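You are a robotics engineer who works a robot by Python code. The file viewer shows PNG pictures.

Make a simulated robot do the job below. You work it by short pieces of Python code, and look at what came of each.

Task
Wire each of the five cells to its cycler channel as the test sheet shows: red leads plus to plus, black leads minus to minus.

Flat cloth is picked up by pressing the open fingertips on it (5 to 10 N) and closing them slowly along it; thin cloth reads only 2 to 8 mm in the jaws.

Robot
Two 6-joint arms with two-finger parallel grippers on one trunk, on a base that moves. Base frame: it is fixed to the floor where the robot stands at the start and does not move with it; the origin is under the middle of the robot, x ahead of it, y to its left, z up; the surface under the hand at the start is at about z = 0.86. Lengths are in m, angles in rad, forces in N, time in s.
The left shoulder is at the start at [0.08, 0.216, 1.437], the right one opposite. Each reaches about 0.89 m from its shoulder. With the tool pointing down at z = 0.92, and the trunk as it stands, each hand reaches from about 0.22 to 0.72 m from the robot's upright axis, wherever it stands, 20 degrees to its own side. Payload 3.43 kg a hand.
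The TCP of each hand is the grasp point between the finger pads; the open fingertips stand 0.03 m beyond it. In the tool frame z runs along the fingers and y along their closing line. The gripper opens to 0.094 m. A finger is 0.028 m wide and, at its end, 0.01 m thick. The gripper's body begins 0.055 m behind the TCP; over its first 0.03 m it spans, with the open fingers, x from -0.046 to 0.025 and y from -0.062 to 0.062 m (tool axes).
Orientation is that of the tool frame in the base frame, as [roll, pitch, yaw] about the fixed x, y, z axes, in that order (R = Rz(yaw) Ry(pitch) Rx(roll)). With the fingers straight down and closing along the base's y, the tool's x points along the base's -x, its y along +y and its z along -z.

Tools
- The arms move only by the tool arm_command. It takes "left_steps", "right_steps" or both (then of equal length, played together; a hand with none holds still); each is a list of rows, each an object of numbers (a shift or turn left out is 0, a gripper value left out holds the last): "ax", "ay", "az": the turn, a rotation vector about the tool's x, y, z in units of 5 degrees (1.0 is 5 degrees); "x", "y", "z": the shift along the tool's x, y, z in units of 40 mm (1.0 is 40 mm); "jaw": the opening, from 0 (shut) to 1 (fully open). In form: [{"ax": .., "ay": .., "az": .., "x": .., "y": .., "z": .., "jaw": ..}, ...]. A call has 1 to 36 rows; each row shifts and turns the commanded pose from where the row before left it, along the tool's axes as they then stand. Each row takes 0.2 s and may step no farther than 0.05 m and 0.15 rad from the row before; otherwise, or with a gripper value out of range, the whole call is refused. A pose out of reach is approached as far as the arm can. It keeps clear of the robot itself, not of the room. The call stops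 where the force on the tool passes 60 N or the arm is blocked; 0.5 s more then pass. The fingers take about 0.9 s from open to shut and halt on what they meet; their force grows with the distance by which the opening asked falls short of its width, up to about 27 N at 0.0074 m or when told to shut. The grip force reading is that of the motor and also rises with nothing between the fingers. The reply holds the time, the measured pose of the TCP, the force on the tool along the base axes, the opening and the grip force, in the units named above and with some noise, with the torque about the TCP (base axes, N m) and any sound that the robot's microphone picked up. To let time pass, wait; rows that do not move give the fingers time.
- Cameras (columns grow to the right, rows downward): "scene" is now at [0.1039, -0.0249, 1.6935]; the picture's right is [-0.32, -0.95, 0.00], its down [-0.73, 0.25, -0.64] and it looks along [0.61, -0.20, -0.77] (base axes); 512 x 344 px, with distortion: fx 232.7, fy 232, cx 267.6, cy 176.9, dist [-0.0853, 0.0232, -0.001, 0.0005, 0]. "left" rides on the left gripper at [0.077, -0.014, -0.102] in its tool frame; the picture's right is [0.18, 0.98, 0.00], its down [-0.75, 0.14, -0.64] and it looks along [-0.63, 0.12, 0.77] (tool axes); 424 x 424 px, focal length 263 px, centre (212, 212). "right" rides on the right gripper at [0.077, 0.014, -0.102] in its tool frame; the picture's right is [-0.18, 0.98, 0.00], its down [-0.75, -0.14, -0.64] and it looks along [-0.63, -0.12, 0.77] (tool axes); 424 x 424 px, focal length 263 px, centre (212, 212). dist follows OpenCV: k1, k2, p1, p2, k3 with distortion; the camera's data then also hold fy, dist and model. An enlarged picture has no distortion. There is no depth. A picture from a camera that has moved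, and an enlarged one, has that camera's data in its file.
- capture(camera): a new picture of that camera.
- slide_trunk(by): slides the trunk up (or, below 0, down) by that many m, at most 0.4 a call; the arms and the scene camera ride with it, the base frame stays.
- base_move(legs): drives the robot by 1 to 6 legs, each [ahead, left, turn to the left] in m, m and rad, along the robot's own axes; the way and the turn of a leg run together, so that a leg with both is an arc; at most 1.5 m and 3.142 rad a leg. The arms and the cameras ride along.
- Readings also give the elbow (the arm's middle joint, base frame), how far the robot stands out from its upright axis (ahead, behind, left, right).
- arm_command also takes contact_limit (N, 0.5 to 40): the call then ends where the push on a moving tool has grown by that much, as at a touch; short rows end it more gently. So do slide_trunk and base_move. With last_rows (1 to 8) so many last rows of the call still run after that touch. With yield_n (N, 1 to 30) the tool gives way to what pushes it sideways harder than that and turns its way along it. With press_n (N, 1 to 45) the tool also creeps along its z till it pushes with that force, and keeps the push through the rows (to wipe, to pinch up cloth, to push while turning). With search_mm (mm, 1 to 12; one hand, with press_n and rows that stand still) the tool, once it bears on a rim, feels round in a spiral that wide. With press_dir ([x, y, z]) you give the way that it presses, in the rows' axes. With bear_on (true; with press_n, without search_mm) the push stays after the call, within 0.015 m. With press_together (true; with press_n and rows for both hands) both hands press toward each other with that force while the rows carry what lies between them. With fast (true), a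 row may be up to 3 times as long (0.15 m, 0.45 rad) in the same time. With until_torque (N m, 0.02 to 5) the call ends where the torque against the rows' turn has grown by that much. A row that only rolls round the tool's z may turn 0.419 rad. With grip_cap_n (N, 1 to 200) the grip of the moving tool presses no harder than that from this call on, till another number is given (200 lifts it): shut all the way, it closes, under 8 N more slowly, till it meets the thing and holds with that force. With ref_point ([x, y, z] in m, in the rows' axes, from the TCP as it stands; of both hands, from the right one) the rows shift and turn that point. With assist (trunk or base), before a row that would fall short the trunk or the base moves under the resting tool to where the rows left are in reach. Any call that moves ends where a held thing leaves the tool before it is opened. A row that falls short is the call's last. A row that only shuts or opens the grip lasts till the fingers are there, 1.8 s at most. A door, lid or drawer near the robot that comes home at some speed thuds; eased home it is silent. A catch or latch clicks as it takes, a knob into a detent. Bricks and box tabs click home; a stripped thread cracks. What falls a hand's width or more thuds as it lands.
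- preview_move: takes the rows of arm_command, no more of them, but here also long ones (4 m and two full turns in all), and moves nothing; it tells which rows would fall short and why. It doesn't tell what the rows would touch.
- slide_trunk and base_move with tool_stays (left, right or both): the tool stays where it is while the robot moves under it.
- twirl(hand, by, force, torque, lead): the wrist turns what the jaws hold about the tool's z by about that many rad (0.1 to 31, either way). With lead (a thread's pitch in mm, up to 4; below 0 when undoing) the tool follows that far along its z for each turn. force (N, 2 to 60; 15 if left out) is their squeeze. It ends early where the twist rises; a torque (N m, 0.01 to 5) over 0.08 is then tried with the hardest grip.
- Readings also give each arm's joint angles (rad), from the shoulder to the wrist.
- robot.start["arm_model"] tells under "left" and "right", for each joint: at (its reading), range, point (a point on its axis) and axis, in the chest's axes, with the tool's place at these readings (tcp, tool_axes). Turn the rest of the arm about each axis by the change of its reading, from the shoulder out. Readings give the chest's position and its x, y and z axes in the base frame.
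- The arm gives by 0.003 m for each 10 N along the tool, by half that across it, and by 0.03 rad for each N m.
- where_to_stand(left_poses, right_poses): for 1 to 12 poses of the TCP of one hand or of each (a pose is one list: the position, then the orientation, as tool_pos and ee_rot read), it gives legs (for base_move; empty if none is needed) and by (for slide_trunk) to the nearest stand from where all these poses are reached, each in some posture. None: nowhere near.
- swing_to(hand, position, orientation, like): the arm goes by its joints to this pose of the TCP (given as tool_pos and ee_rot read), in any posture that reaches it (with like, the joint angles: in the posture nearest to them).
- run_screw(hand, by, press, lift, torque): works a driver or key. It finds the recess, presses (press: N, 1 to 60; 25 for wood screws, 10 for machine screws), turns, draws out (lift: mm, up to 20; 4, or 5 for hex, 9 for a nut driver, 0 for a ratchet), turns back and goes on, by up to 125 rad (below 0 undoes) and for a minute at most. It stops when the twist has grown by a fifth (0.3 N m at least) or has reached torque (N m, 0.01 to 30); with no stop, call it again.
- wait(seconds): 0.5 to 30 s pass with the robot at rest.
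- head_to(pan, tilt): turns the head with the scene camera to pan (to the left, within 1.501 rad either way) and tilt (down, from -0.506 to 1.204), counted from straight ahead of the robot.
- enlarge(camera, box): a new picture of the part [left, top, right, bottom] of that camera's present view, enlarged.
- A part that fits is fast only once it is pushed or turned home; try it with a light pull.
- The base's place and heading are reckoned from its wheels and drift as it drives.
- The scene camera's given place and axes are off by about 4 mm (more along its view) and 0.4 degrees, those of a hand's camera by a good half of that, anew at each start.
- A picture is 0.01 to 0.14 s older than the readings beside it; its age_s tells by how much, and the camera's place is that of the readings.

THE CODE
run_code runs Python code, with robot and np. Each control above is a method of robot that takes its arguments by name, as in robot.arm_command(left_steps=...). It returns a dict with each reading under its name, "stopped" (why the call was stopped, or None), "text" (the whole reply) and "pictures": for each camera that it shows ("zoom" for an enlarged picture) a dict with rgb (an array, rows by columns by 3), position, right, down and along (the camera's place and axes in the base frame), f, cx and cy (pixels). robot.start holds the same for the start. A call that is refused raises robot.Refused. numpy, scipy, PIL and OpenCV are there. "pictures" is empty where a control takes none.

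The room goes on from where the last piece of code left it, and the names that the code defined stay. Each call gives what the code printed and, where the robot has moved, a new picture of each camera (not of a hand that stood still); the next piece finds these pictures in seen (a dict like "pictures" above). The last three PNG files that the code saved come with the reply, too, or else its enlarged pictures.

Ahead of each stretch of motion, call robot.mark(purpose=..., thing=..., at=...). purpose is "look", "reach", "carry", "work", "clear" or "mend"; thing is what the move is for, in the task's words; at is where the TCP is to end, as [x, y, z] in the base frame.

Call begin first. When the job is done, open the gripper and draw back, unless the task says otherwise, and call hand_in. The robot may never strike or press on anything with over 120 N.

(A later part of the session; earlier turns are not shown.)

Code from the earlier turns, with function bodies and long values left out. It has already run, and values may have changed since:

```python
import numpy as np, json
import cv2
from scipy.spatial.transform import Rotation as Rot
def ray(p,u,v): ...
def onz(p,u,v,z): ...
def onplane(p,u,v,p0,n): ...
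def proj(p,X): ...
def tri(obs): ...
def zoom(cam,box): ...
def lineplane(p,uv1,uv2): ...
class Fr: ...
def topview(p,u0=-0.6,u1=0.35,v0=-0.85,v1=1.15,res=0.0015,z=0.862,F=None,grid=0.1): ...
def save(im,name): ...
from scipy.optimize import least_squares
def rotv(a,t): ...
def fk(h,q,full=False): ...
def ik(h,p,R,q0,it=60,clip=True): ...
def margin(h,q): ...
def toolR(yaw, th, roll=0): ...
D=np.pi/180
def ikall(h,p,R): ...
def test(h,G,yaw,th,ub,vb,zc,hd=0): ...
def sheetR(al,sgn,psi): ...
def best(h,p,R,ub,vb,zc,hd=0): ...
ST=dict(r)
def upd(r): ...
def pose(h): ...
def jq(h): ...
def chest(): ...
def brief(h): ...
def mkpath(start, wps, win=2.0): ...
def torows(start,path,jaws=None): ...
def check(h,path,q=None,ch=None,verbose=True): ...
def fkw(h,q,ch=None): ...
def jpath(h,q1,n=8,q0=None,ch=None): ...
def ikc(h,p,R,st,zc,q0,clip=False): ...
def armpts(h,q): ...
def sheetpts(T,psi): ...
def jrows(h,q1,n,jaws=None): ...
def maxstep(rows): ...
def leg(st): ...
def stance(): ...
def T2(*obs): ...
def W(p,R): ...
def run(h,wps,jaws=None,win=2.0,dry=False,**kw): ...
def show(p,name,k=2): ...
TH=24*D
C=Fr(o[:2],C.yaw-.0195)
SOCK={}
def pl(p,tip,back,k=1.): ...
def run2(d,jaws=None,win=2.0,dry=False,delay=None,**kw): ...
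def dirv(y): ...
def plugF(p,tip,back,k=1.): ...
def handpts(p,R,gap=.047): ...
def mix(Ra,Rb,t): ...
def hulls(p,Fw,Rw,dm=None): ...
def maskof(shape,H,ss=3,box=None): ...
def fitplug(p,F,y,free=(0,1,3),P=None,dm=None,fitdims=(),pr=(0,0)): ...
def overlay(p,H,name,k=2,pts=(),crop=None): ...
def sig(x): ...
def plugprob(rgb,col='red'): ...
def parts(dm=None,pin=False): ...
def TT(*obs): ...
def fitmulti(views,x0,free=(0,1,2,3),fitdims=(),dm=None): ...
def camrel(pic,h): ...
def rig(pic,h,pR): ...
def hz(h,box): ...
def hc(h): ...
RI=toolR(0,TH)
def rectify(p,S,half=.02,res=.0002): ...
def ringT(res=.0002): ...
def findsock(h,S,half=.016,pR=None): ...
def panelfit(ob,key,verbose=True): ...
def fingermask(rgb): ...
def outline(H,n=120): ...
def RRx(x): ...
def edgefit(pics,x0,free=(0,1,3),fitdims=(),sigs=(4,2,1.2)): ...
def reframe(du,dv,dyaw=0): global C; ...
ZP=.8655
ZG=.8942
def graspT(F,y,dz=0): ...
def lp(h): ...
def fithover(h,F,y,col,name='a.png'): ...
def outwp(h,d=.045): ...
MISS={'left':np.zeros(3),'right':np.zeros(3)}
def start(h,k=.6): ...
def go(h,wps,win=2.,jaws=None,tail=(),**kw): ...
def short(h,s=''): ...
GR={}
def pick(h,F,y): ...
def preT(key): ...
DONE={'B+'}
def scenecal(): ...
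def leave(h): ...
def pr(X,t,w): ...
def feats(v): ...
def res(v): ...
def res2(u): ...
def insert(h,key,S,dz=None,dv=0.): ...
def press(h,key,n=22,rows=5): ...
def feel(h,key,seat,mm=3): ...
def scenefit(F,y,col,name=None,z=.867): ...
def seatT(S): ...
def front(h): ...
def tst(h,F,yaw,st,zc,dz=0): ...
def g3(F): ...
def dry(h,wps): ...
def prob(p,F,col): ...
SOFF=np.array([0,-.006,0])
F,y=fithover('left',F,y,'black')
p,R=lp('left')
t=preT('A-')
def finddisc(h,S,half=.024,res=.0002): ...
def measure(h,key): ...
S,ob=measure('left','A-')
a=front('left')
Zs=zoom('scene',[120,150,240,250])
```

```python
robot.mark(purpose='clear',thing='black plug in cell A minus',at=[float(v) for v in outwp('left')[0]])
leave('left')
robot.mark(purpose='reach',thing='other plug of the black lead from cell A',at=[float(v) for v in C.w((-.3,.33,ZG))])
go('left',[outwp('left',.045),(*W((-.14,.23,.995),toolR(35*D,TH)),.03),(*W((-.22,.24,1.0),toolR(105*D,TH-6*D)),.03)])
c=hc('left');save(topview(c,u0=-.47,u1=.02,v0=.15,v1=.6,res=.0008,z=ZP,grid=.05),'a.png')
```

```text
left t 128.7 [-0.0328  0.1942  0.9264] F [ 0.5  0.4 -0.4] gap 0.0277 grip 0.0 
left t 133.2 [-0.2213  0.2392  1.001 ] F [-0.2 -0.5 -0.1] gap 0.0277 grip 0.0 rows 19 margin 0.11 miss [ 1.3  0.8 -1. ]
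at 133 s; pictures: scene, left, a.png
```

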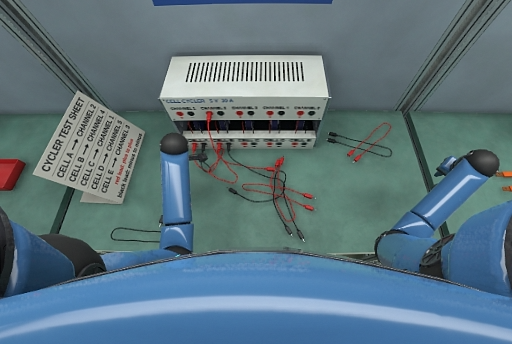

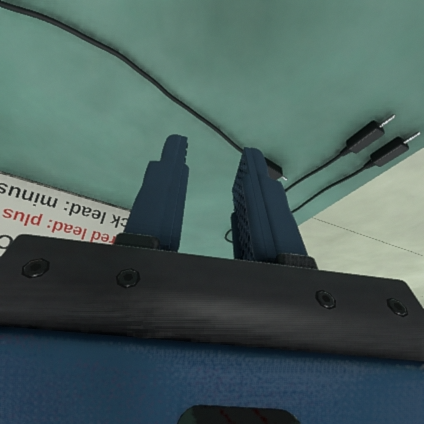

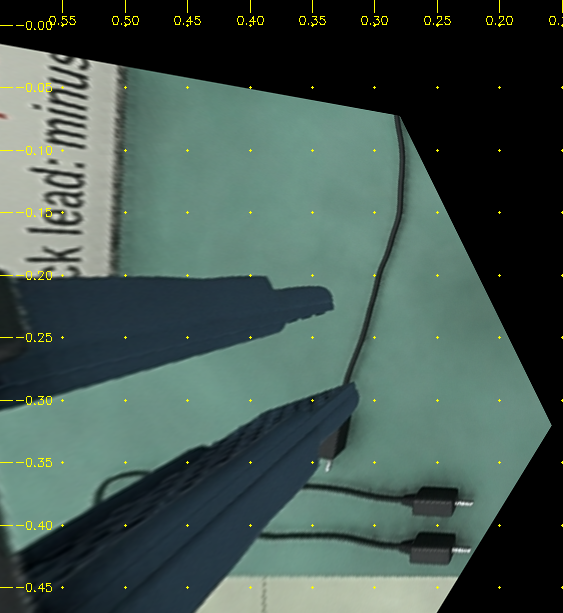

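```python
F,y=np.array([-.3435,.3345,ZP]),166*D
ph,Rh=graspT(F,y,.035);Rh=toolR(y,TH-6*D)
go('left',[(*W(ph+[.005,-.008,.01],toolR(y-8*D,TH-7*D)),.03),(*W(ph,Rh),.015)])
F,y=fithover('left',F,y,'black')
```

```text
left t 135.8 [-0.3107  0.3261  0.9301] F [ 0.5 -0.4  0.1] gap 0.0277 grip 0.1 rows 11 margin 0.11 miss [ 1.7 -0.2 -0.9]
plug [-0.3442  0.3336  0.8655] yaw 169.1 moved [-0.0007 -0.0009] 3.1 fill 0.80 edge 0.64
at 136 s; pictures: scene, left, a.png
```

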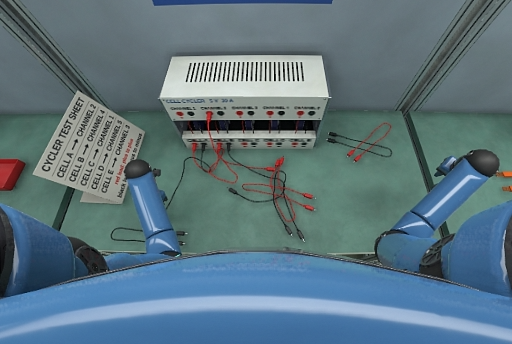

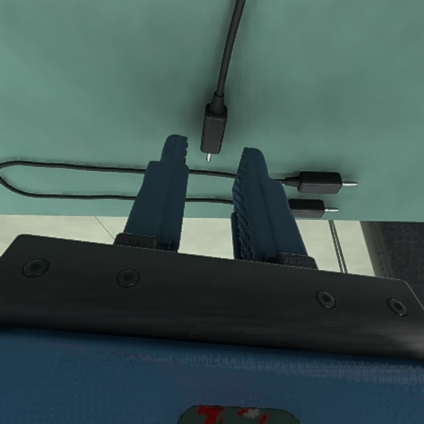

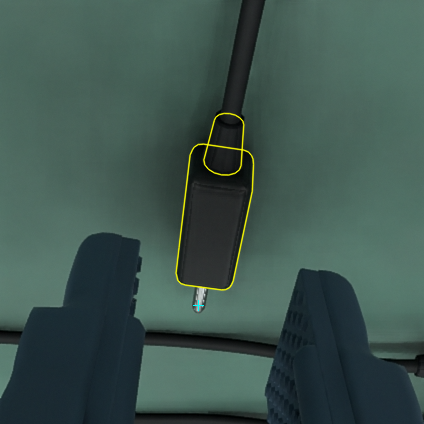

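```python
def carry(h,key,wps,what):
    robot.mark(purpose='carry',thing=what,at=[float(v) for v in C.w(seatT(SOCK[key]))])
    go(h,wps+[(*W(preT(key),RI),.015)])
    S,ob=measure(h,key);save(front(h),'a.png');return S
pick('left',F,y)
p,R=lp('left');t=preT('2-')
S=carry('left','2-',[(*W(p+[.005,0,.03],toolR(y-5*D,TH-6*D)),.015),(*W((-.26,.29,.97),toolR(110*D,TH-4*D)),.03),(*W((-.2,.22,1.06),toolR(45*D,TH)),.03),(*W((-.15,.11,1.14),toolR(3*D,TH)),.03),(*W(t+[-.03,0,.008],RI),.025)],'black lead from cell A to channel 2 minus')
```

```text
left t 137.7 [-0.3109  0.3272  0.8939] F [-0.8  1.  -0.2] gap 0.0129 grip 27.3 rows 6 margin 0.12 miss [ 1.5 -0.4  0.3]
left t 144.3 [-0.0686  0.088   1.1262] F [-0.4 -0.4  0.3] gap 0.0129 grip 27.2 rows 31 margin 0.14 miss [ 1.1 -0.  -0.5]
{'1+': [-0.4, -2.7, -1.0], '1-': [-0.7, -2.7, -1.0], '2-': [-1.5, -2.5, 0.31], '3+': [-2.5, -2.7, -1.0], '3-': [-3.1, -2.7, -1.0]}
panel 2- ['1+', '1-', '2-', '3+', '3-'] socket [-0.002   0.0863  1.0964] off [-0.002  -0.0017 -0.0016] yaw -0.0039 roll -0.0021 rms mm 0.06
at 144 s; pictures: scene, left, a.png
```

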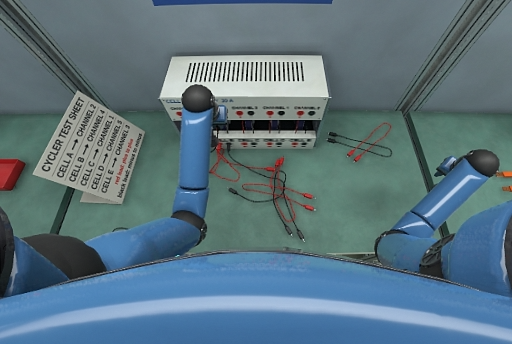

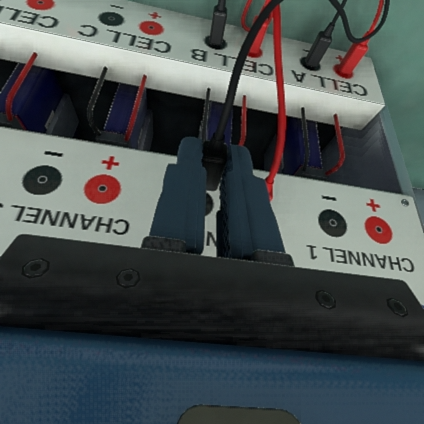

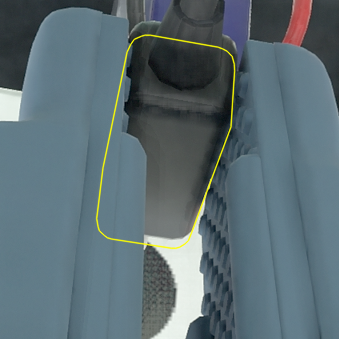

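```python
insert('left','2-',S,dz=.0005)
save(front('left'),'a.png')
```

```text
left t 145.3 [-0.051   0.0872  1.1243] F [-0.1 -0.  -0.3] gap 0.0129 grip 26.9 vs seat mm [-17.5   0.9  -0.3]
left t 149.7 [-0.0341  0.0871  1.1255] F [-10.    0.5   3. ] gap 0.0129 grip 26.9 felt; vs seat mm [-0.7  0.8  0.9]
   > the left tool went since the first touch: [0.0111, -0.0018, 0.0013]
   > stopped in row 5 (left hand): it sank and bears again, or is held from two sides; the commanded pose is now the measured one
left t 150.9 [-0.033  0.087  1.127] F [-21.5  -0.3   3.2] gap 0.0129 grip 27.5 pressed; went mm [ 1.1 -0.1  1.5] T [-0.    0.41 -0.06]
NO SNAP
at 151 s; pictures: scene, right, left, a.png
```

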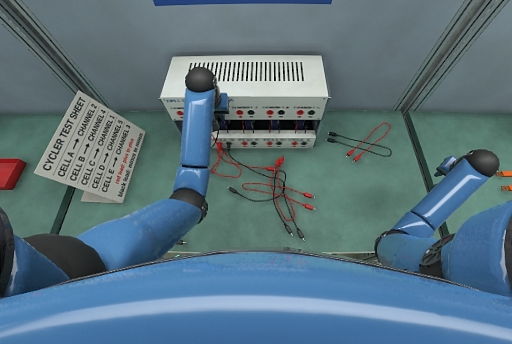

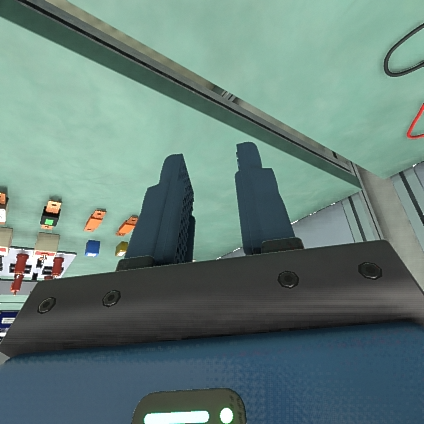

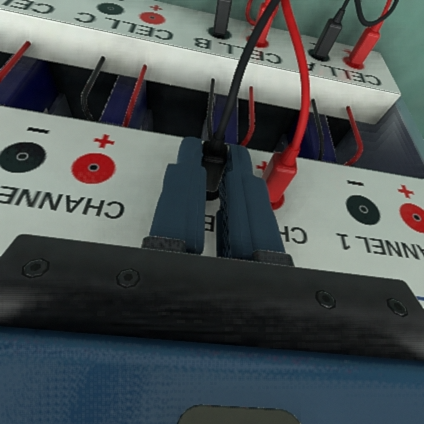

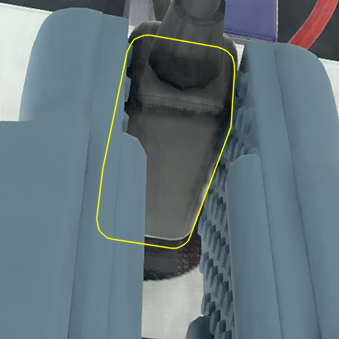

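```python
p,R=pose('left');print('rot',Rot.from_matrix(C.R.T@R@RI.T).as_rotvec())
S2,ob=measure('left','2-');print('S-TCP',S2-C.l(p))
z=hz('left',[172,135,312,235]);z['rgb']=(255*(z['rgb']/255.)**.6).astype(np.uint8)
H=hulls(z,C.w(S2+[0,.04,0]),C.R)[:1]+hulls(z,C.w(S2),C.R)[:1]
overlay(z,H,'a.png',2)
```

```text
rot [-0.004   0.0959 -0.0081]
{'1-': [-1.7, -1.6, -1.0], '2+': [-1.8, -1.3, 0.26], '3+': [-2.0, -1.4, -1.0], '3-': [-2.3, -1.3, -1.0]}
panel 2- ['1-', '2+', '3+', '3-'] socket [-0.0003  0.0862  1.0968] off [-0.0003 -0.0018 -0.0012] yaw -0.0016 roll -0.0020 rms mm 0.04
S-TCP [ 0.0326 -0.0009 -0.0302]
at 151 s; pictures: a.png
```

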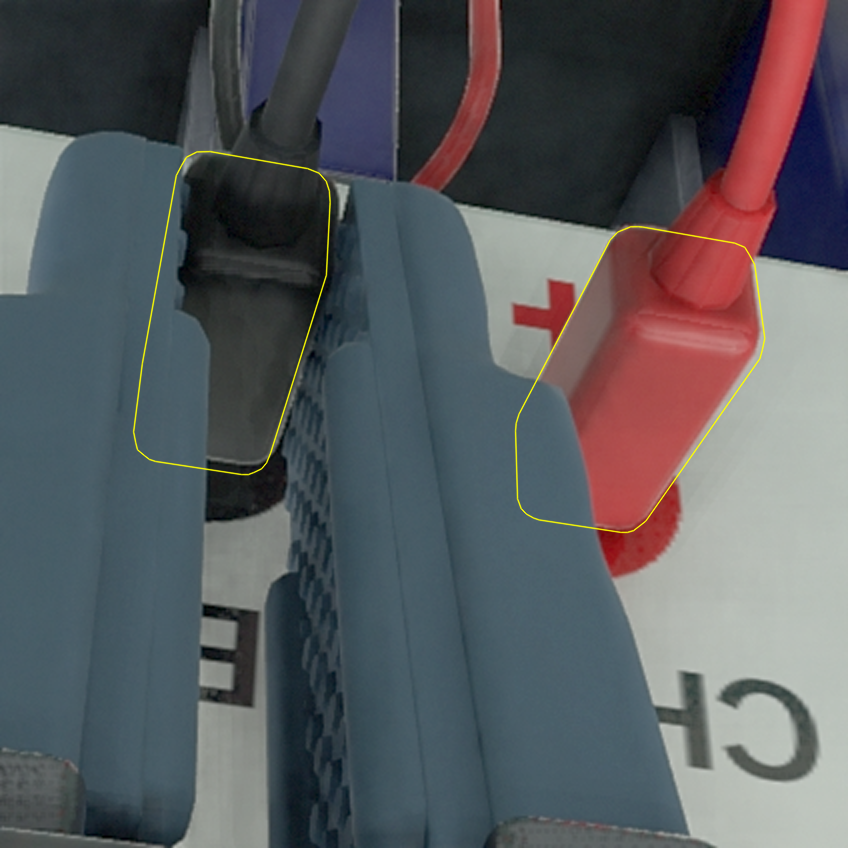

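```python
print(jq('left'),Rot.from_matrix(C.R.T@fkw('left',jq('left'))[1]@RI.T).as_rotvec(),C.l(fkw('left',jq('left'))[0]))
def level(h,key,n=17,over=0.):
    p,R=pose(h);Rt=C.R@toolR(0,TH+over);Fw=p+R@(RI.T@np.array([.035,0,-.0277]));ft=R.T@(Fw-p)
    path=[(Fw-mix(R,Rt,t)@ft,mix(R,Rt,t)) for t in(.33,.67,1)]
    upd(robot.arm_command(**{h+'_steps':torows((p,R),path)+[dict(x=0.)]*3},press_n=n,press_dir=[float(v) for v in R.T@C.R@[1,0,0]]))
    short(h,'levelled; tilt %s'%Rot.from_matrix(C.R.T@pose(h)[1]@RI.T).as_rotvec().round(3))
    if 'snap' in ST['text']: DONE.add(key);return True
    return False
robot.mark(purpose='mend',thing='black plug in channel 2 minus, not yet home',at=[float(v) for v in pose('left')[0]])
print(level('left','2-'))
save(front('left'),'a.png')
```

```text
[-0.113  0.452  1.651 -0.031 -1.785  0.094] [-0.0024  0.0952 -0.0067] [-0.034   0.0868  1.1272]
left t 152.4 [-0.0316  0.0862  1.123 ] F [-17.9  -0.2   3.3] gap 0.0129 grip 26.9 levelled; tilt [-0.001 -0.001 -0.004]
   > heard: snap
True
at 152 s; pictures: scene, left, a.png
```

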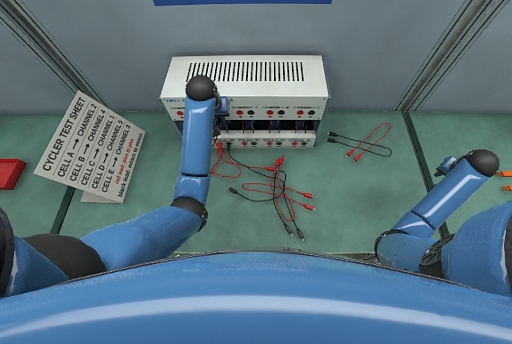

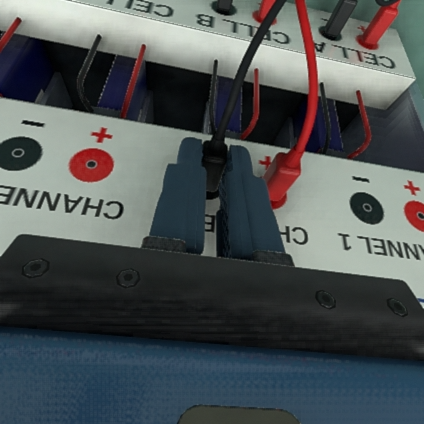

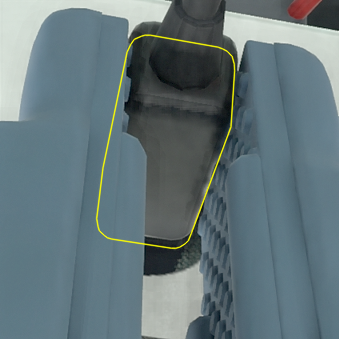

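```python
def tilt(h): return Rot.from_matrix(C.R.T@pose(h)[1]@RI.T).as_rotvec()
def insert(h,key,S,dz=None,dv=0.):
    seat=seatT(S)+[0,dv,(GR[h]['z']-.8941) if dz is None else dz]
    robot.mark(purpose='work',thing='push plug into %s %s'%(('cell ' if key[0] in 'ABCDE' else 'channel ')+key[0],'plus' if key[1]=='+' else 'minus'),at=[float(v) for v in C.w(seat)])
    s=start(h,.4);pc=C.l(s[0]);Rw=C.R@RI;path=[]
    for i,u in enumerate(np.linspace(pc[0],seat[0]-.021,3)[1:]):
        q=seat.copy();q[0]=u;path.append((C.w(q),Rw))
    upd(robot.arm_command(**{h+'_steps':torows(s,path)}));MISS[h]=np.zeros(3)
    p,R=pose(h);pc=C.l(p);print('lined up, mm',((pc-seat)*1000).round(1))
    path=[(C.w([u,seat[1],seat[2]]),Rw) for u in np.r_[pc[0]+.002,np.linspace(pc[0]+.006,seat[0]+.009,6)]]
    upd(robot.arm_command(**{h+'_steps':torows((p,R),path)},contact_limit=16))
    e=C.l(pose(h)[0])-seat;short(h,'vs seat mm %s tilt %s'%((e*1000).round(1),tilt(h).round(3)))
    ok='snap' in ST['text']
    if not ok and e[0]<-.0105:
        p,R=pose(h);upd(robot.arm_command(**{h+'_steps':[dict(x=0.)]*5},press_n=11,search_mm=3,press_dir=[float(v) for v in R.T@C.R@[1,0,0]]))
        e=C.l(pose(h)[0])-seat;short(h,'felt; vs seat mm %s tilt %s'%((e*1000).round(1),tilt(h).round(3)));ok='snap' in ST['text']
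    if not ok and e[0]>=-.0105: ok=level(h,key,18)
    if ok: DONE.add(key)
    print('SNAP' if ok else 'NO SNAP');save(front(h),'a.png');return ok
F,y=np.array([-.3825,.2335,ZP]),-95*D
ph,Rh=graspT(F,y,.035);Rh=toolR(y,TH-2*D)
wps=[outwp('left',.04),(*W((-.16,.13,1.14),toolR(-10*D,TH+4*D)),.035),(*W((-.3,.23,1.0),toolR(-60*D,TH+4*D)),.04),(*W(ph+[.01,0,.01],toolR(y+8*D,TH)),.03),(*W(ph,Rh),.015)]
qs,es=dry('left',wps);print(qs[:,4].round(2))
```

```text
left rows 19 max err 0.0000 min margins [1.08 0.97 0.34 2.36 0.08 0.62] max dq 0.22 end q [ 0.78 -0.18  1.81  0.26 -1.92 -2.39]
[-1.7  -1.75 -1.8  -1.82 -1.82 -1.81 -1.78 -1.75 -1.73 -1.74 -1.76 -1.8
 -1.84 -1.88 -1.91 -1.93 -1.93 -1.92 -1.92]
at 152 s; pictures: none, as the robot has not moved
```

```python
robot.mark(purpose='clear',thing='black plug in channel 2 minus',at=[float(v) for v in outwp('left')[0]])
leave('left');wps[0]=outwp('left',.04)
robot.mark(purpose='reach',thing='black lead for cell C minus',at=[float(v) for v in C.w(graspT(F,y)[0])])
go('left',wps)
F,y=fithover('left',F,y,'black')
Zs=zoom('scene',[170,100,320,215]);show(Zs,'b.png',1.8)
```

```text
left t 153.5 [-0.0348  0.0861  1.1201] F [-0.7  1.  -0.4] gap 0.027 grip 0.0 
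left t 157.5 [-0.3797  0.272   0.9307] F [-0.3  0.  -0.3] gap 0.027 grip 0.1 rows 19 margin 0.07 miss [ 0.3 -3.1 -1.5]
plug [-0.3806  0.2316  0.8655] yaw -93.2 moved [ 0.0019 -0.0019] 1.8 fill 0.77 edge 0.60
at 158 s; pictures: scene, right, left, a.png, b.png
```

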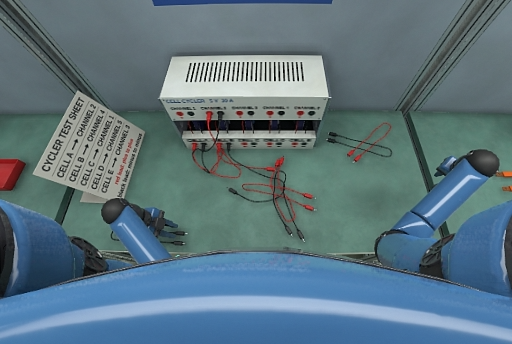

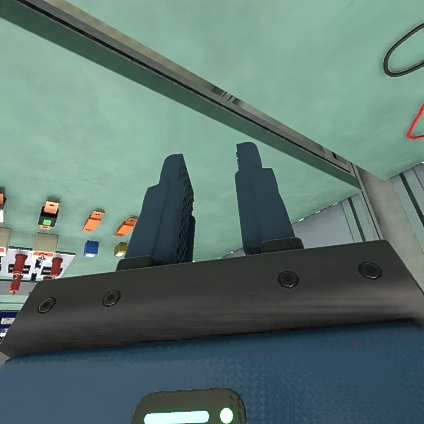

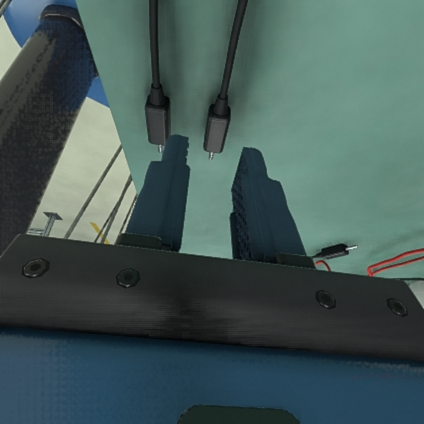

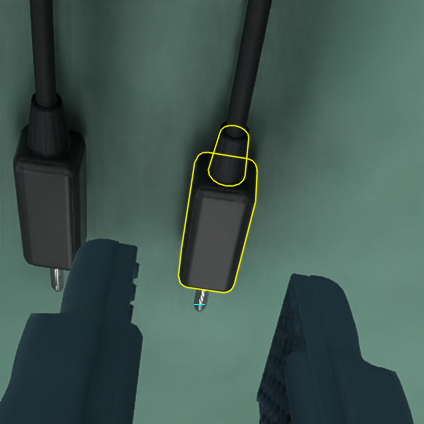

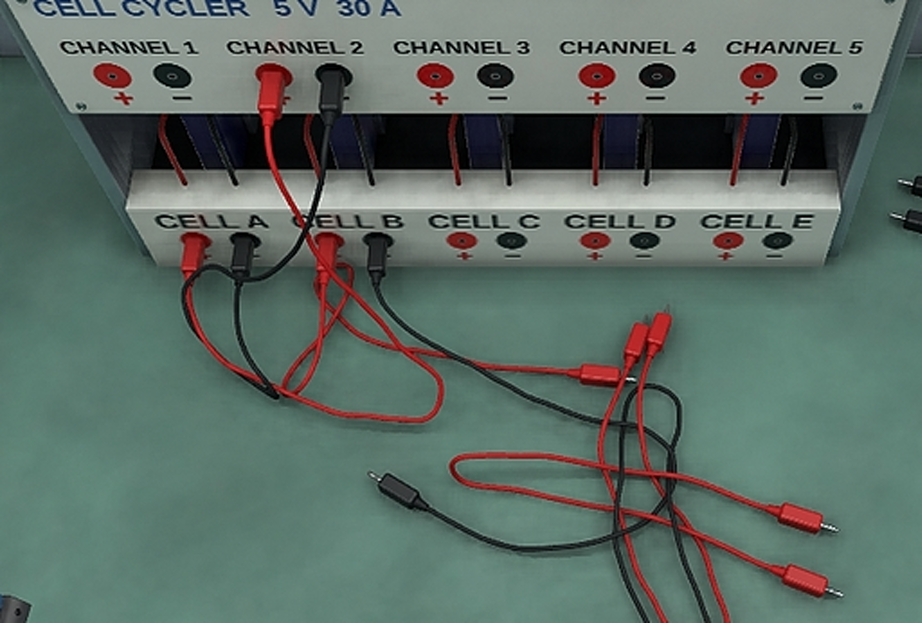

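```python
def start(h,k=.2):
    p,R=pose(h);return p+min(k,.2)*MISS[h],R
pick('left',F,y)
p,R=lp('left');t=preT('C-')
S=carry('left','C-',[(*W(p+[.005,-.005,.04],toolR(y+4*D,TH)),.018),(*W((-.29,.15,.975),toolR(-50*D,TH)),.035),(*W((-.17,.0,.975),toolR(-10*D,TH)),.035),(*W(t+[-.035,0,.015],RI),.025)],'black lead to cell C minus')
```

```text
left t 159.5 [-0.3795  0.2665  0.8952] F [-0.7  0.2  0.3] gap 0.0131 grip 27.4 rows 6 margin 0.08 miss [ 0.8  0.5 -1. ]
left t 164.1 [-0.0666 -0.0191  0.9286] F [-0.3  0.3 -0.1] gap 0.0131 grip 27.2 rows 21 margin 0.10 miss [-0.9 -0.9  1.1]
{'B+': [-0.2, -1.2, 0.75], 'B-': [-0.4, -1.1, 0.47], 'C-': [-0.9, -0.9, 0.32], 'D+': [-1.9, -1.1, -1.0], 'D-': [-2.5, -1.0, -1.0]}
panel C- ['B+', 'B-', 'C-', 'D+', 'D-'] socket [-0.0017 -0.0211  0.9018] off [-0.0017 -0.0011 -0.0002] yaw -0.0055 roll -0.0034 rms mm 0.06
at 164 s; pictures: scene, left, a.png
```

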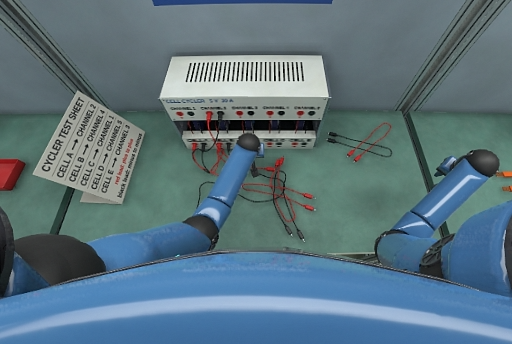

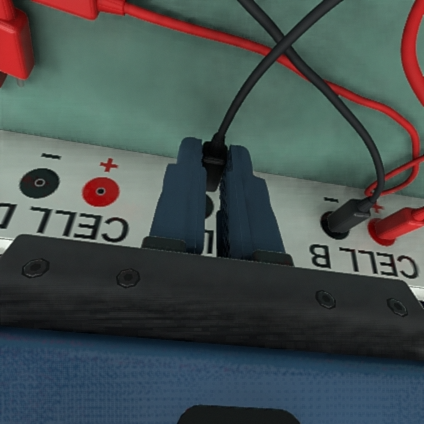

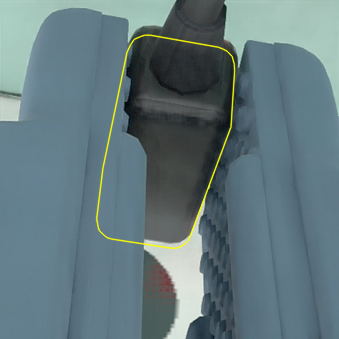

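```python
insert('left','C-',S)
```

```text
lined up, mm [-20.1  -1.2  -1.3]
left t 166.7 [-0.0457 -0.0206  0.9302] F [-4.3 -1.4 -1.8] gap 0.0131 grip 26.8 vs seat mm [-12.5   0.5  -0.4] tilt [ 0.005  0.013 -0.007]
   > stopped in row 6 (left hand): the force on the tool changed by as much as was asked; the commanded pose now lies on the row's line, as far along as the tool got
left t 171.3 [-0.0367 -0.0213  0.9269] F [-2.6 -0.6  1.5] gap 0.0131 grip 26.4 felt; vs seat mm [-3.5 -0.2 -3.7] tilt [ 0.001  0.009 -0.002]
   > the left tool went since the first touch: [0.0086, -0.0025, -0.0018]
   > stopped in row 5 (left hand): it sank and bears again, or is held from two sides; the commanded pose is now the measured one
left t 172.7 [-0.0331 -0.0224  0.9275] F [-16.5  -0.2   3.2] gap 0.0131 grip 26.8 levelled; tilt [ 0.003  0.016 -0.005]
   > heard: snap
SNAP
at 173 s; pictures: scene, left, a.png
```

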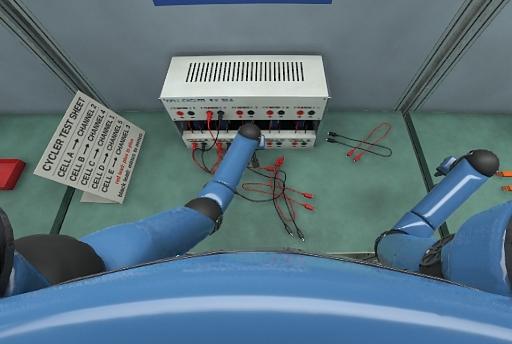

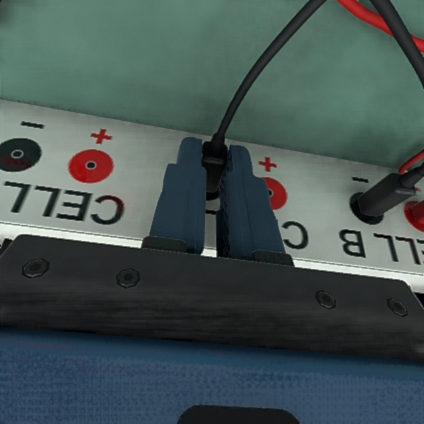

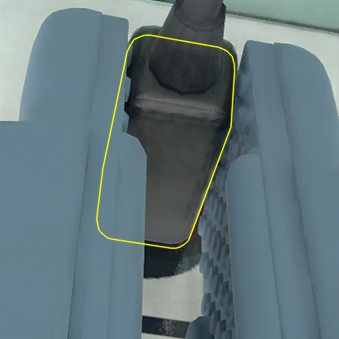

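```python
def seatT(S): return np.array(S)+[-.0315,0,.0264]
_insert=insert
def insert(h,key,S,dz=None,dv=0.): return _insert(h,key,S,.3*(GR[h]['z']-.8941) if dz is None else dz,dv)
tg=(-.27,.31,1.02)
robot.mark(purpose='clear',thing='black plug in cell C minus',at=[float(v) for v in C.w(tg)])
leave('left')
go('left',[outwp('left',.045),(*W((-.19,.04,1.02),toolR(-10*D,TH+3*D)),.035),(*W(tg,toolR(-50*D,TH+6*D)),.04)])
Zs=zoom('scene',[195,135,325,250]);show(Zs,'b.png',2.4)
```

```text
left t 173.8 [-0.035  -0.0212  0.926 ] F [ 0.7  0.3 -0.3] gap 0.0268 grip 0.2 
left t 177.9 [-0.2696  0.3111  1.0182] F [-0.2 -0.   0.1] gap 0.0268 grip 0.0 rows 16 margin 0.12 miss [-0.4 -1.1  1.8]
at 178 s; pictures: scene, left, b.png
```

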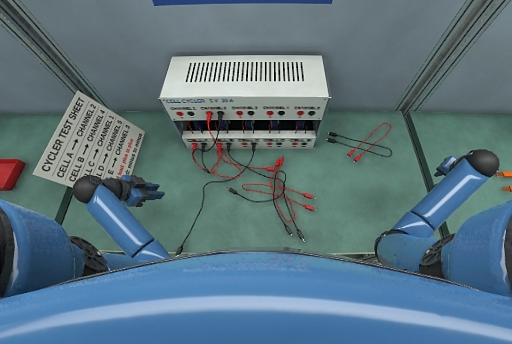

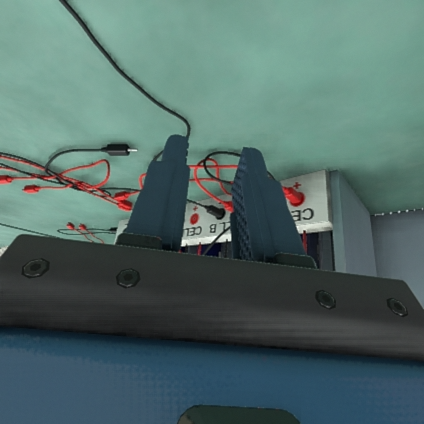

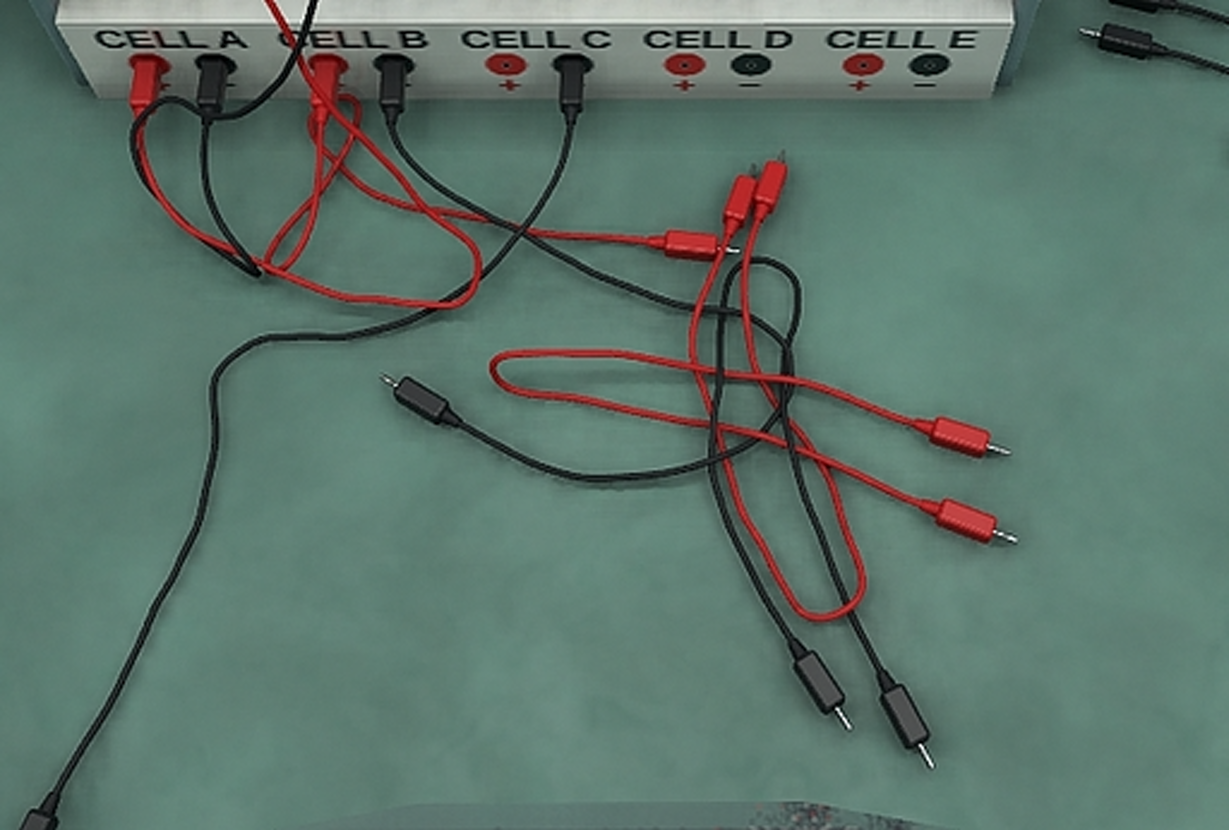

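```python
Ze=zoom('scene',[160,225,210,265]);show(Ze,'a.png',1.2)
Zf=zoom('scene',[262,148,298,182]);Zf['rgb']=(255*(Zf['rgb']/255.)**.7).astype(np.uint8);show(Zf,'b.png',1.2)
for th in (24,18,12):
    TH=th*D;print(th,[tst('left',g3((-.445,.258)),150,stance(),1.5,dz) for dz in(0,.035)],[tst('left',g3((-.445,.258)),150,stance()+[-.07,0,0],1.5,dz) for dz in(0,.035)])
TH=24*D
```

```text
24 [(0.21, 2.4), (0.11, 2.3)] [(0.18, 2.4), (0.07, 2.4)]
18 [(0.29, 2.3), (0.19, 2.3)] [(0.24, 2.4), (0.13, 2.3)]
12 [(0.37, 2.2), (0.26, 2.2)] [(0.31, 2.3), (0.2, 2.3)]
at 178 s; pictures: a.png, b.png
```

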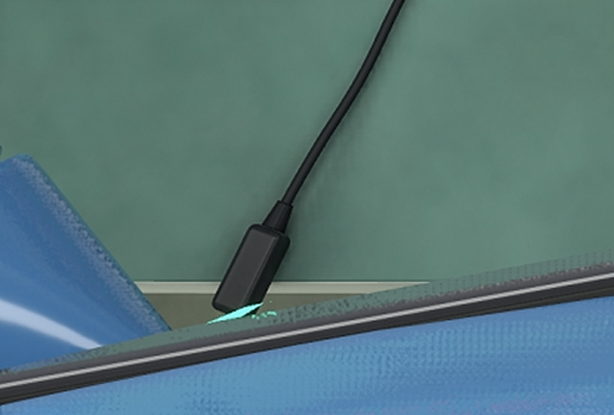

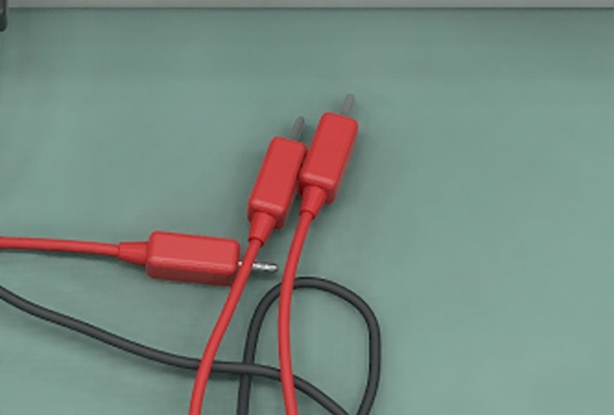

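```python
a=C.l(onz(Ze,288/1.2,204/1.2,.867));b=C.l(onz(Ze,234/1.2,311/1.2,.867));y=np.arctan2(*(b-a)[[1,0]]);F=a+dirv(y)*.0415+SOFF+[-.004,0,0];print(F,y/D)
ph,Rh=graspT(F,y,.035);Rh=toolR(y,TH-4*D)
wps=[(*W((-.28,.28,.99),toolR(30*D,TH)),.03),(*W((-.34,.25,.96),toolR(100*D,TH-4*D)),.03),(*W(ph+[.004,0,.006],toolR(y-6*D,TH-4*D)),.03),(*W(ph,Rh),.015)]
qs,es=dry('left',wps)
robot.mark(purpose='reach',thing='other plug of the black lead from cell C',at=[float(v) for v in C.w(graspT(F,y)[0])])
go('left',wps)
F,y=fithover('left',F,y,'black')
```

```text
[-0.4651  0.2486  0.867 ] 160.2677775222527
left rows 31 max err 0.0000 min margins [1.06 0.77 0.45 2.31 0.13 0.58] max dq 0.18 end q [ 0.33 -0.38  1.98 -0.23 -1.87  2.43]
left t 184.6 [-0.4333  0.2362  0.9276] F [0.8 0.8 0.1] gap 0.0268 grip 0.0 rows 31 margin 0.13 miss [1.6 0.5 1.6]
plug [-0.4625  0.2503  0.8655] yaw 160.7 moved [0.0026 0.0017] 0.4 fill 0.82 edge 0.73
at 185 s; pictures: scene, left, a.png
```

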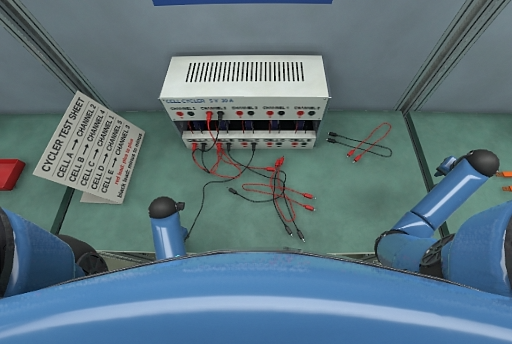

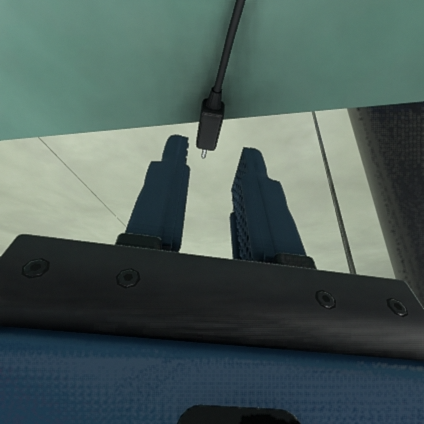

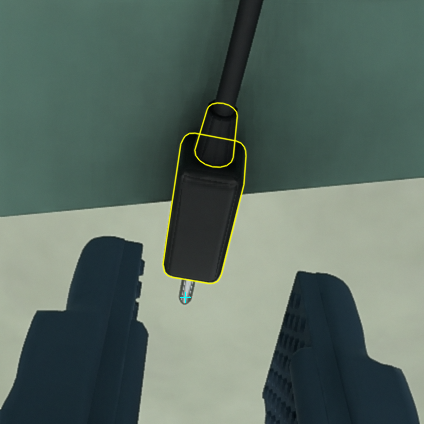

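```python
pick('left',F,y)
p,R=lp('left');t=preT('1-')
S=carry('left','1-',[(*W(p+[.008,0,.03],toolR(y-5*D,TH-4*D)),.015),(*W((-.33,.23,.965),toolR(100*D,TH)),.03),(*W((-.23,.215,1.05),toolR(35*D,TH+3*D)),.03),(*W(t+[-.05,0,.0],RI),.03)],'black lead from cell C to channel 1 minus')
```

```text
left t 186.6 [-0.4301  0.2391  0.8953] F [-0.1 -0.4  1.3] gap 0.0127 grip 27.3 rows 6 margin 0.13 miss [ 1.  -0.6 -1.1]
left t 193.1 [-0.0671  0.1956  1.1259] F [0.7 0.3 0.1] gap 0.0127 grip 26.8 rows 29 margin 0.15 miss [-0.4  0.4 -1.5]
{'1-': [-1.7, -0.4, 0.33], '2+': [-2.1, -0.4, 0.74], '2-': [-2.3, -0.4, 0.5]}
panel 1- ['1-', '2+', '2-'] socket [-0.001   0.1942  1.0981] off [-0.001  -0.0018  0.0001] yaw -0.0000 roll -0.0003 rms mm 0.01
at 193 s; pictures: scene, left, a.png
```

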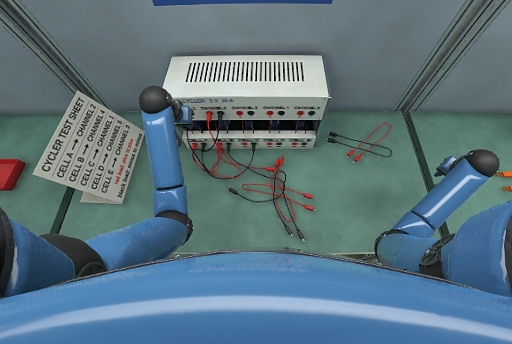

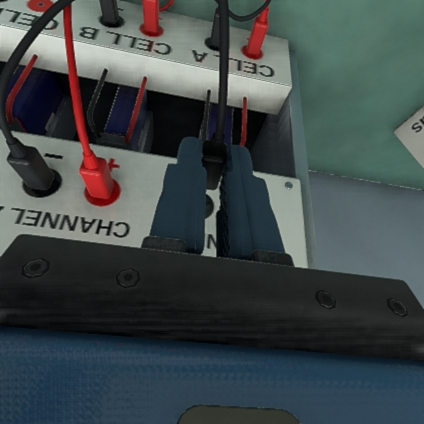

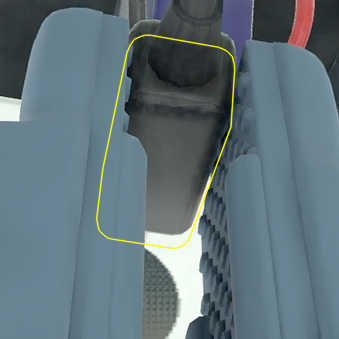

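```python
insert('left','1-',S)
```

```text
lined up, mm [-21.4   2.1  -1. ]
left t 196.1 [-0.0331  0.1929  1.1244] F [-4.9  2.2 -1.2] gap 0.0127 grip 27.0 vs seat mm [-0.7 -1.3 -0.5] tilt [0.006 0.011 0.01 ]
   > heard: snap
   > stopped in row 7 (left hand): the force on the tool changed by as much as was asked; the commanded pose now lies on the row's line, as far along as the tool got
SNAP
at 196 s; pictures: scene, left, a.png
```

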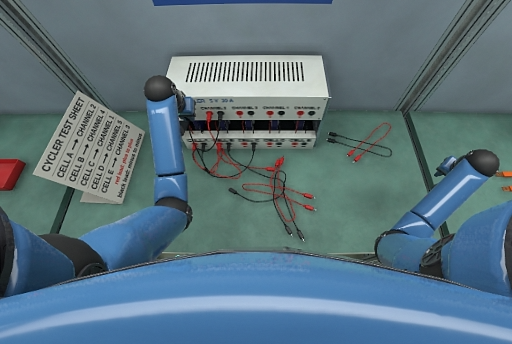

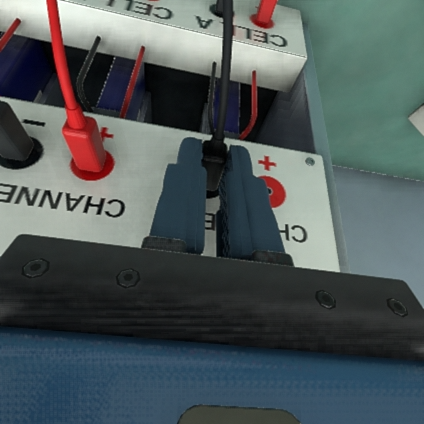

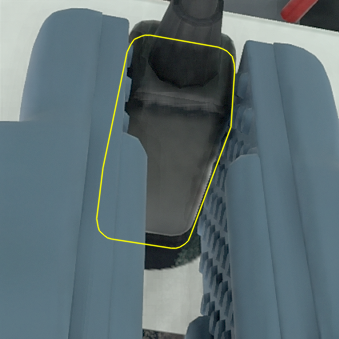

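```python
Zk=zoom('scene',[318,115,398,169]);show(Zk,'a.png',1.5)
for Fi,yi,col in[((.068,-.365),75,'black'),((.034,-.35),75,'black'),((-.045,-.425),133,'red'),((-.072,-.452),133,'red')]:
    F0=np.array([*Fi,.867]);x,_,q,H=fitplug(Zk,F0,yi*D,P=prob(Zk,F0,col));print(x[:3]+SOFF,round(x[3]/D,1),round(q,2),[tst('right',g3(x[:3]+SOFF),x[3]/D,stance(),zc) for zc in(1.35,1.3,1.26)])
Rl=toolR(0,50*D);pl_=np.array([-.17,.33,1.16])
for zc in(1.5,1.28):
    q,e=ikc('left',pl_,Rl,stance(),zc,jq('left'),clip=True);print(zc,q,e,margin('left',q).min(),'elbow',fk('left',q,True)[2][2]+[*stance()[:2],zc])
```

```text
[ 0.0819 -0.3659  0.867 ] 71.0 0.86 [None, (0.34, -1.6), (0.4, -1.5)]
[ 0.0465 -0.3546  0.867 ] 71.0 0.84 [(0.5, -1.6), (0.34, -1.5), (0.23, -1.4)]
[-0.0352 -0.436   0.867 ] 130.9 0.97 [None, None, (0.18, -2.6)]
[-0.0614 -0.4625  0.867 ] 131.3 0.97 [None, (0.22, -2.7), (0.01, -2.7)]
1.5 [ 0.6528 -0.0183  2.2099  0.4866 -1.449  -0.5198] 9.990124769809025e-06 0.35574854120397514 elbow [-0.55    0.1606  1.1371]
1.28 [ 0.6547  0.5326  2.4284  0.5777 -2.0071 -0.1285] 0.041548842609656064 0.0 elbow [-0.4029  0.2736  0.9867]
at 196 s; pictures: a.png
```

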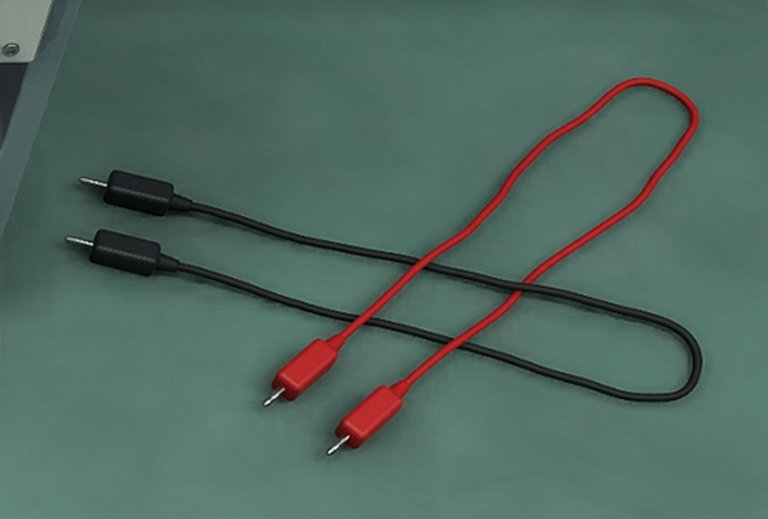

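```python
Rl=toolR(10*D,68*D);pl_=np.array([-.12,.35,1.18])
for zc in(1.5,1.295):
    q,e=ikc('left',pl_,Rl,stance(),zc,jq('left'),clip=True);print(zc,q,e,margin('left',q).min())
assert e<.001
F,y=np.array([.080,-.366,ZP]),71*D
dzt=1.295-ST['chest position'][2]
ph,Rh=graspT(F,y,.04);ph=ph+[0,0,-dzt]
d={'left':[outwp('left',.04),(*W((-.11,.26,1.185),toolR(5*D,45*D)),.03),(*W(pl_,Rl),.03)],
   'right':[(*W((-.08,-.48,1.12),toolR(20*D,TH)),.035),(*W(ph,Rh),.03)]}
for h in d: dry(h,d[h])
robot.mark(purpose='clear',thing='black plug in channel 1 minus',at=[float(v) for v in C.w(pl_)])
leave('left');d['left'][0]=outwp('left',.04)
robot.mark(purpose='reach',thing='black lead for cell E minus',at=[float(v) for v in C.w(graspT(F,y)[0])])
P=run2(d)
if not ST['stopped']:
    upd(robot.slide_trunk(by=dzt,tool_stays='left'));short('left');short('right',str(ST['chest position']))
    MISS={'left':np.zeros(3),'right':np.zeros(3)}
    F,y=fithover('right',F,y,'black')
```

```text
1.5 [ 0.5826 -0.0395  2.1118  0.4608 -0.9685 -0.4342] 1.8707554908123372e-07 0.45385981394527075
1.295 [ 0.5824  0.3864  2.3897  0.3754 -1.6166 -0.142 ] 1.2549410917757294e-07 0.1759022407315518
left rows 11 max err 0.0000 min margins [1.29 1.12 0.37 2.4  0.2  2.57] max dq 0.17 end q [ 0.58 -0.04  2.11  0.46 -0.97 -0.43]
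right rows 18 max err 0.0000 min margins [1.01 1.16 0.62 2.44 0.21 1.5 ] max dq 0.19 end q [ 0.3   1.    0.66  0.42 -1.64 -1.5 ]
left t 197.5 [-0.0317  0.1943  1.1238] F [0.3 0.6 0.4] gap 0.0279 grip 0.0 
left rows 11 max err 0.0000 min margins [1.29 1.12 0.37 2.4  0.21 2.57] max dq 0.17 end q [ 0.58 -0.04  2.11  0.46 -0.97 -0.43]
right rows 18 max err 0.0000 min margins [1.   1.17 0.64 2.44 0.21 1.5 ] max dq 0.19 end q [ 0.3   0.99  0.67  0.42 -1.64 -1.5 ]
left t 202.1 stopped None | C [-0.1181  0.3483  1.1821] F [-0.4919 -0.0896 -0.3   ] T [0.0161 0.0233 0.01  ] gap 0.0279 grip 0.0 q [ 0.579 -0.035  2.112  0.469 -0.965 -0.438] chest z 1.499
   > left joints allow a turn about the tool's z of: [2.443, -3.316]
   > right joints allow a turn about the tool's z of: [4.363, -1.396]
right t 202.1 stopped None | C [ 0.0679 -0.3993  1.1374] F [0.6704 1.3419 0.2   ] T [0.008  0.0116 0.    ] gap 0.0279 grip 0.0 q [ 0.3    0.984  0.684  0.426 -1.644 -1.499] chest z 1.499
   > left joints allow a turn about the tool's z of: [2.443, -3.316]
   > right joints allow a turn about the tool's z of: [4.363, -1.396]
left t 205.7 [-0.1177  0.3502  1.183 ] F [-0.2  0.2 -0.2] gap 0.0279 grip 0.0 
right t 205.7 [ 0.0683 -0.3994  0.9324] F [-0.   0.6 -0.3] gap 0.0279 grip 0.0 [0.2094, -0.1836, 1.2978]
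plug [ 0.0774 -0.3636  0.8655] yaw 72.6 moved [-0.0026  0.0024] 1.6 fill 0.80 edge 0.46
at 206 s; pictures: scene, right, left, a.png
```

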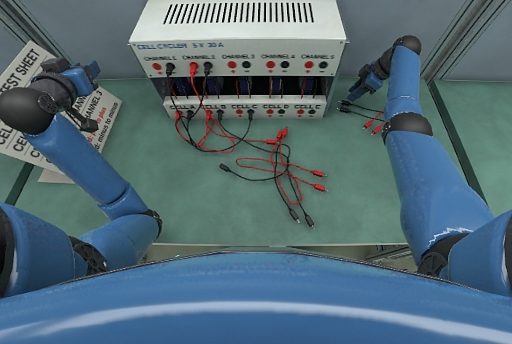

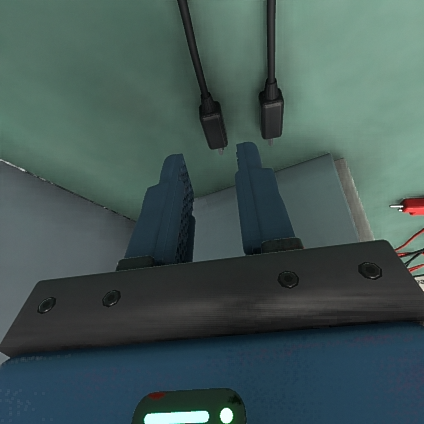

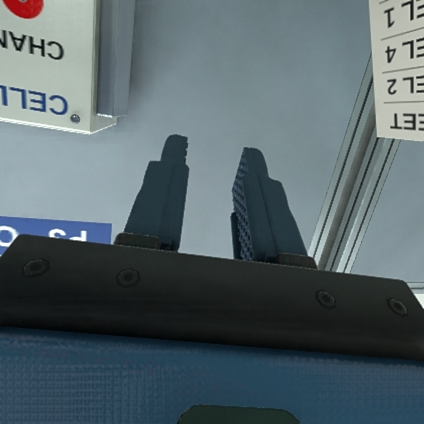

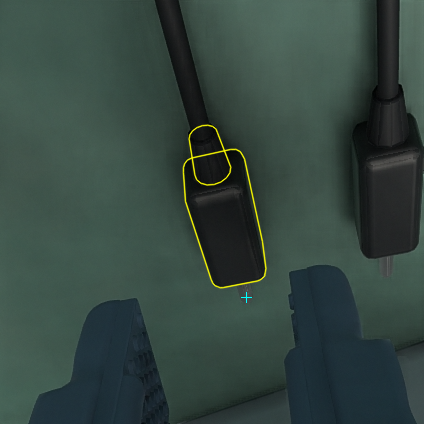

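```python
pick('right',F,y)
p,R=lp('right');t=preT('E-')
S=carry('right','E-',[(*W(p+[-.015,-.003,.045],R),.018),(*W((-.07,-.39,.96),toolR(45*D,TH)),.03),(*W((-.135,-.30,.96),toolR(12*D,TH)),.03),(*W(t+[-.035,0,.012],RI),.025)],'black lead to cell E minus')
```

```text
right t 207.6 [ 0.0677 -0.3963  0.8958] F [-0.8  0.4 -0.3] gap 0.0132 grip 27.2 rows 6 margin 0.39 miss [-0.9 -1.3 -1.6]
right t 211.8 [-0.0665 -0.2381  0.9278] F [ 0.6  0.3 -0.5] gap 0.0131 grip 26.9 rows 19 margin 0.03 miss [-1.   2.1  0.6]
{'D-': [-1.9, -0.4, -1.0], 'E+': [-2.3, -0.8, -1.0], 'E-': [-2.6, -0.9, 0.33]}
panel E- ['D-', 'E+', 'E-'] socket [-0.0016 -0.2385  0.9019] off [-0.0016 -0.0025 -0.0001] yaw -0.0039 roll 0.0020 rms mm 0.03
at 212 s; pictures: scene, right, a.png
```

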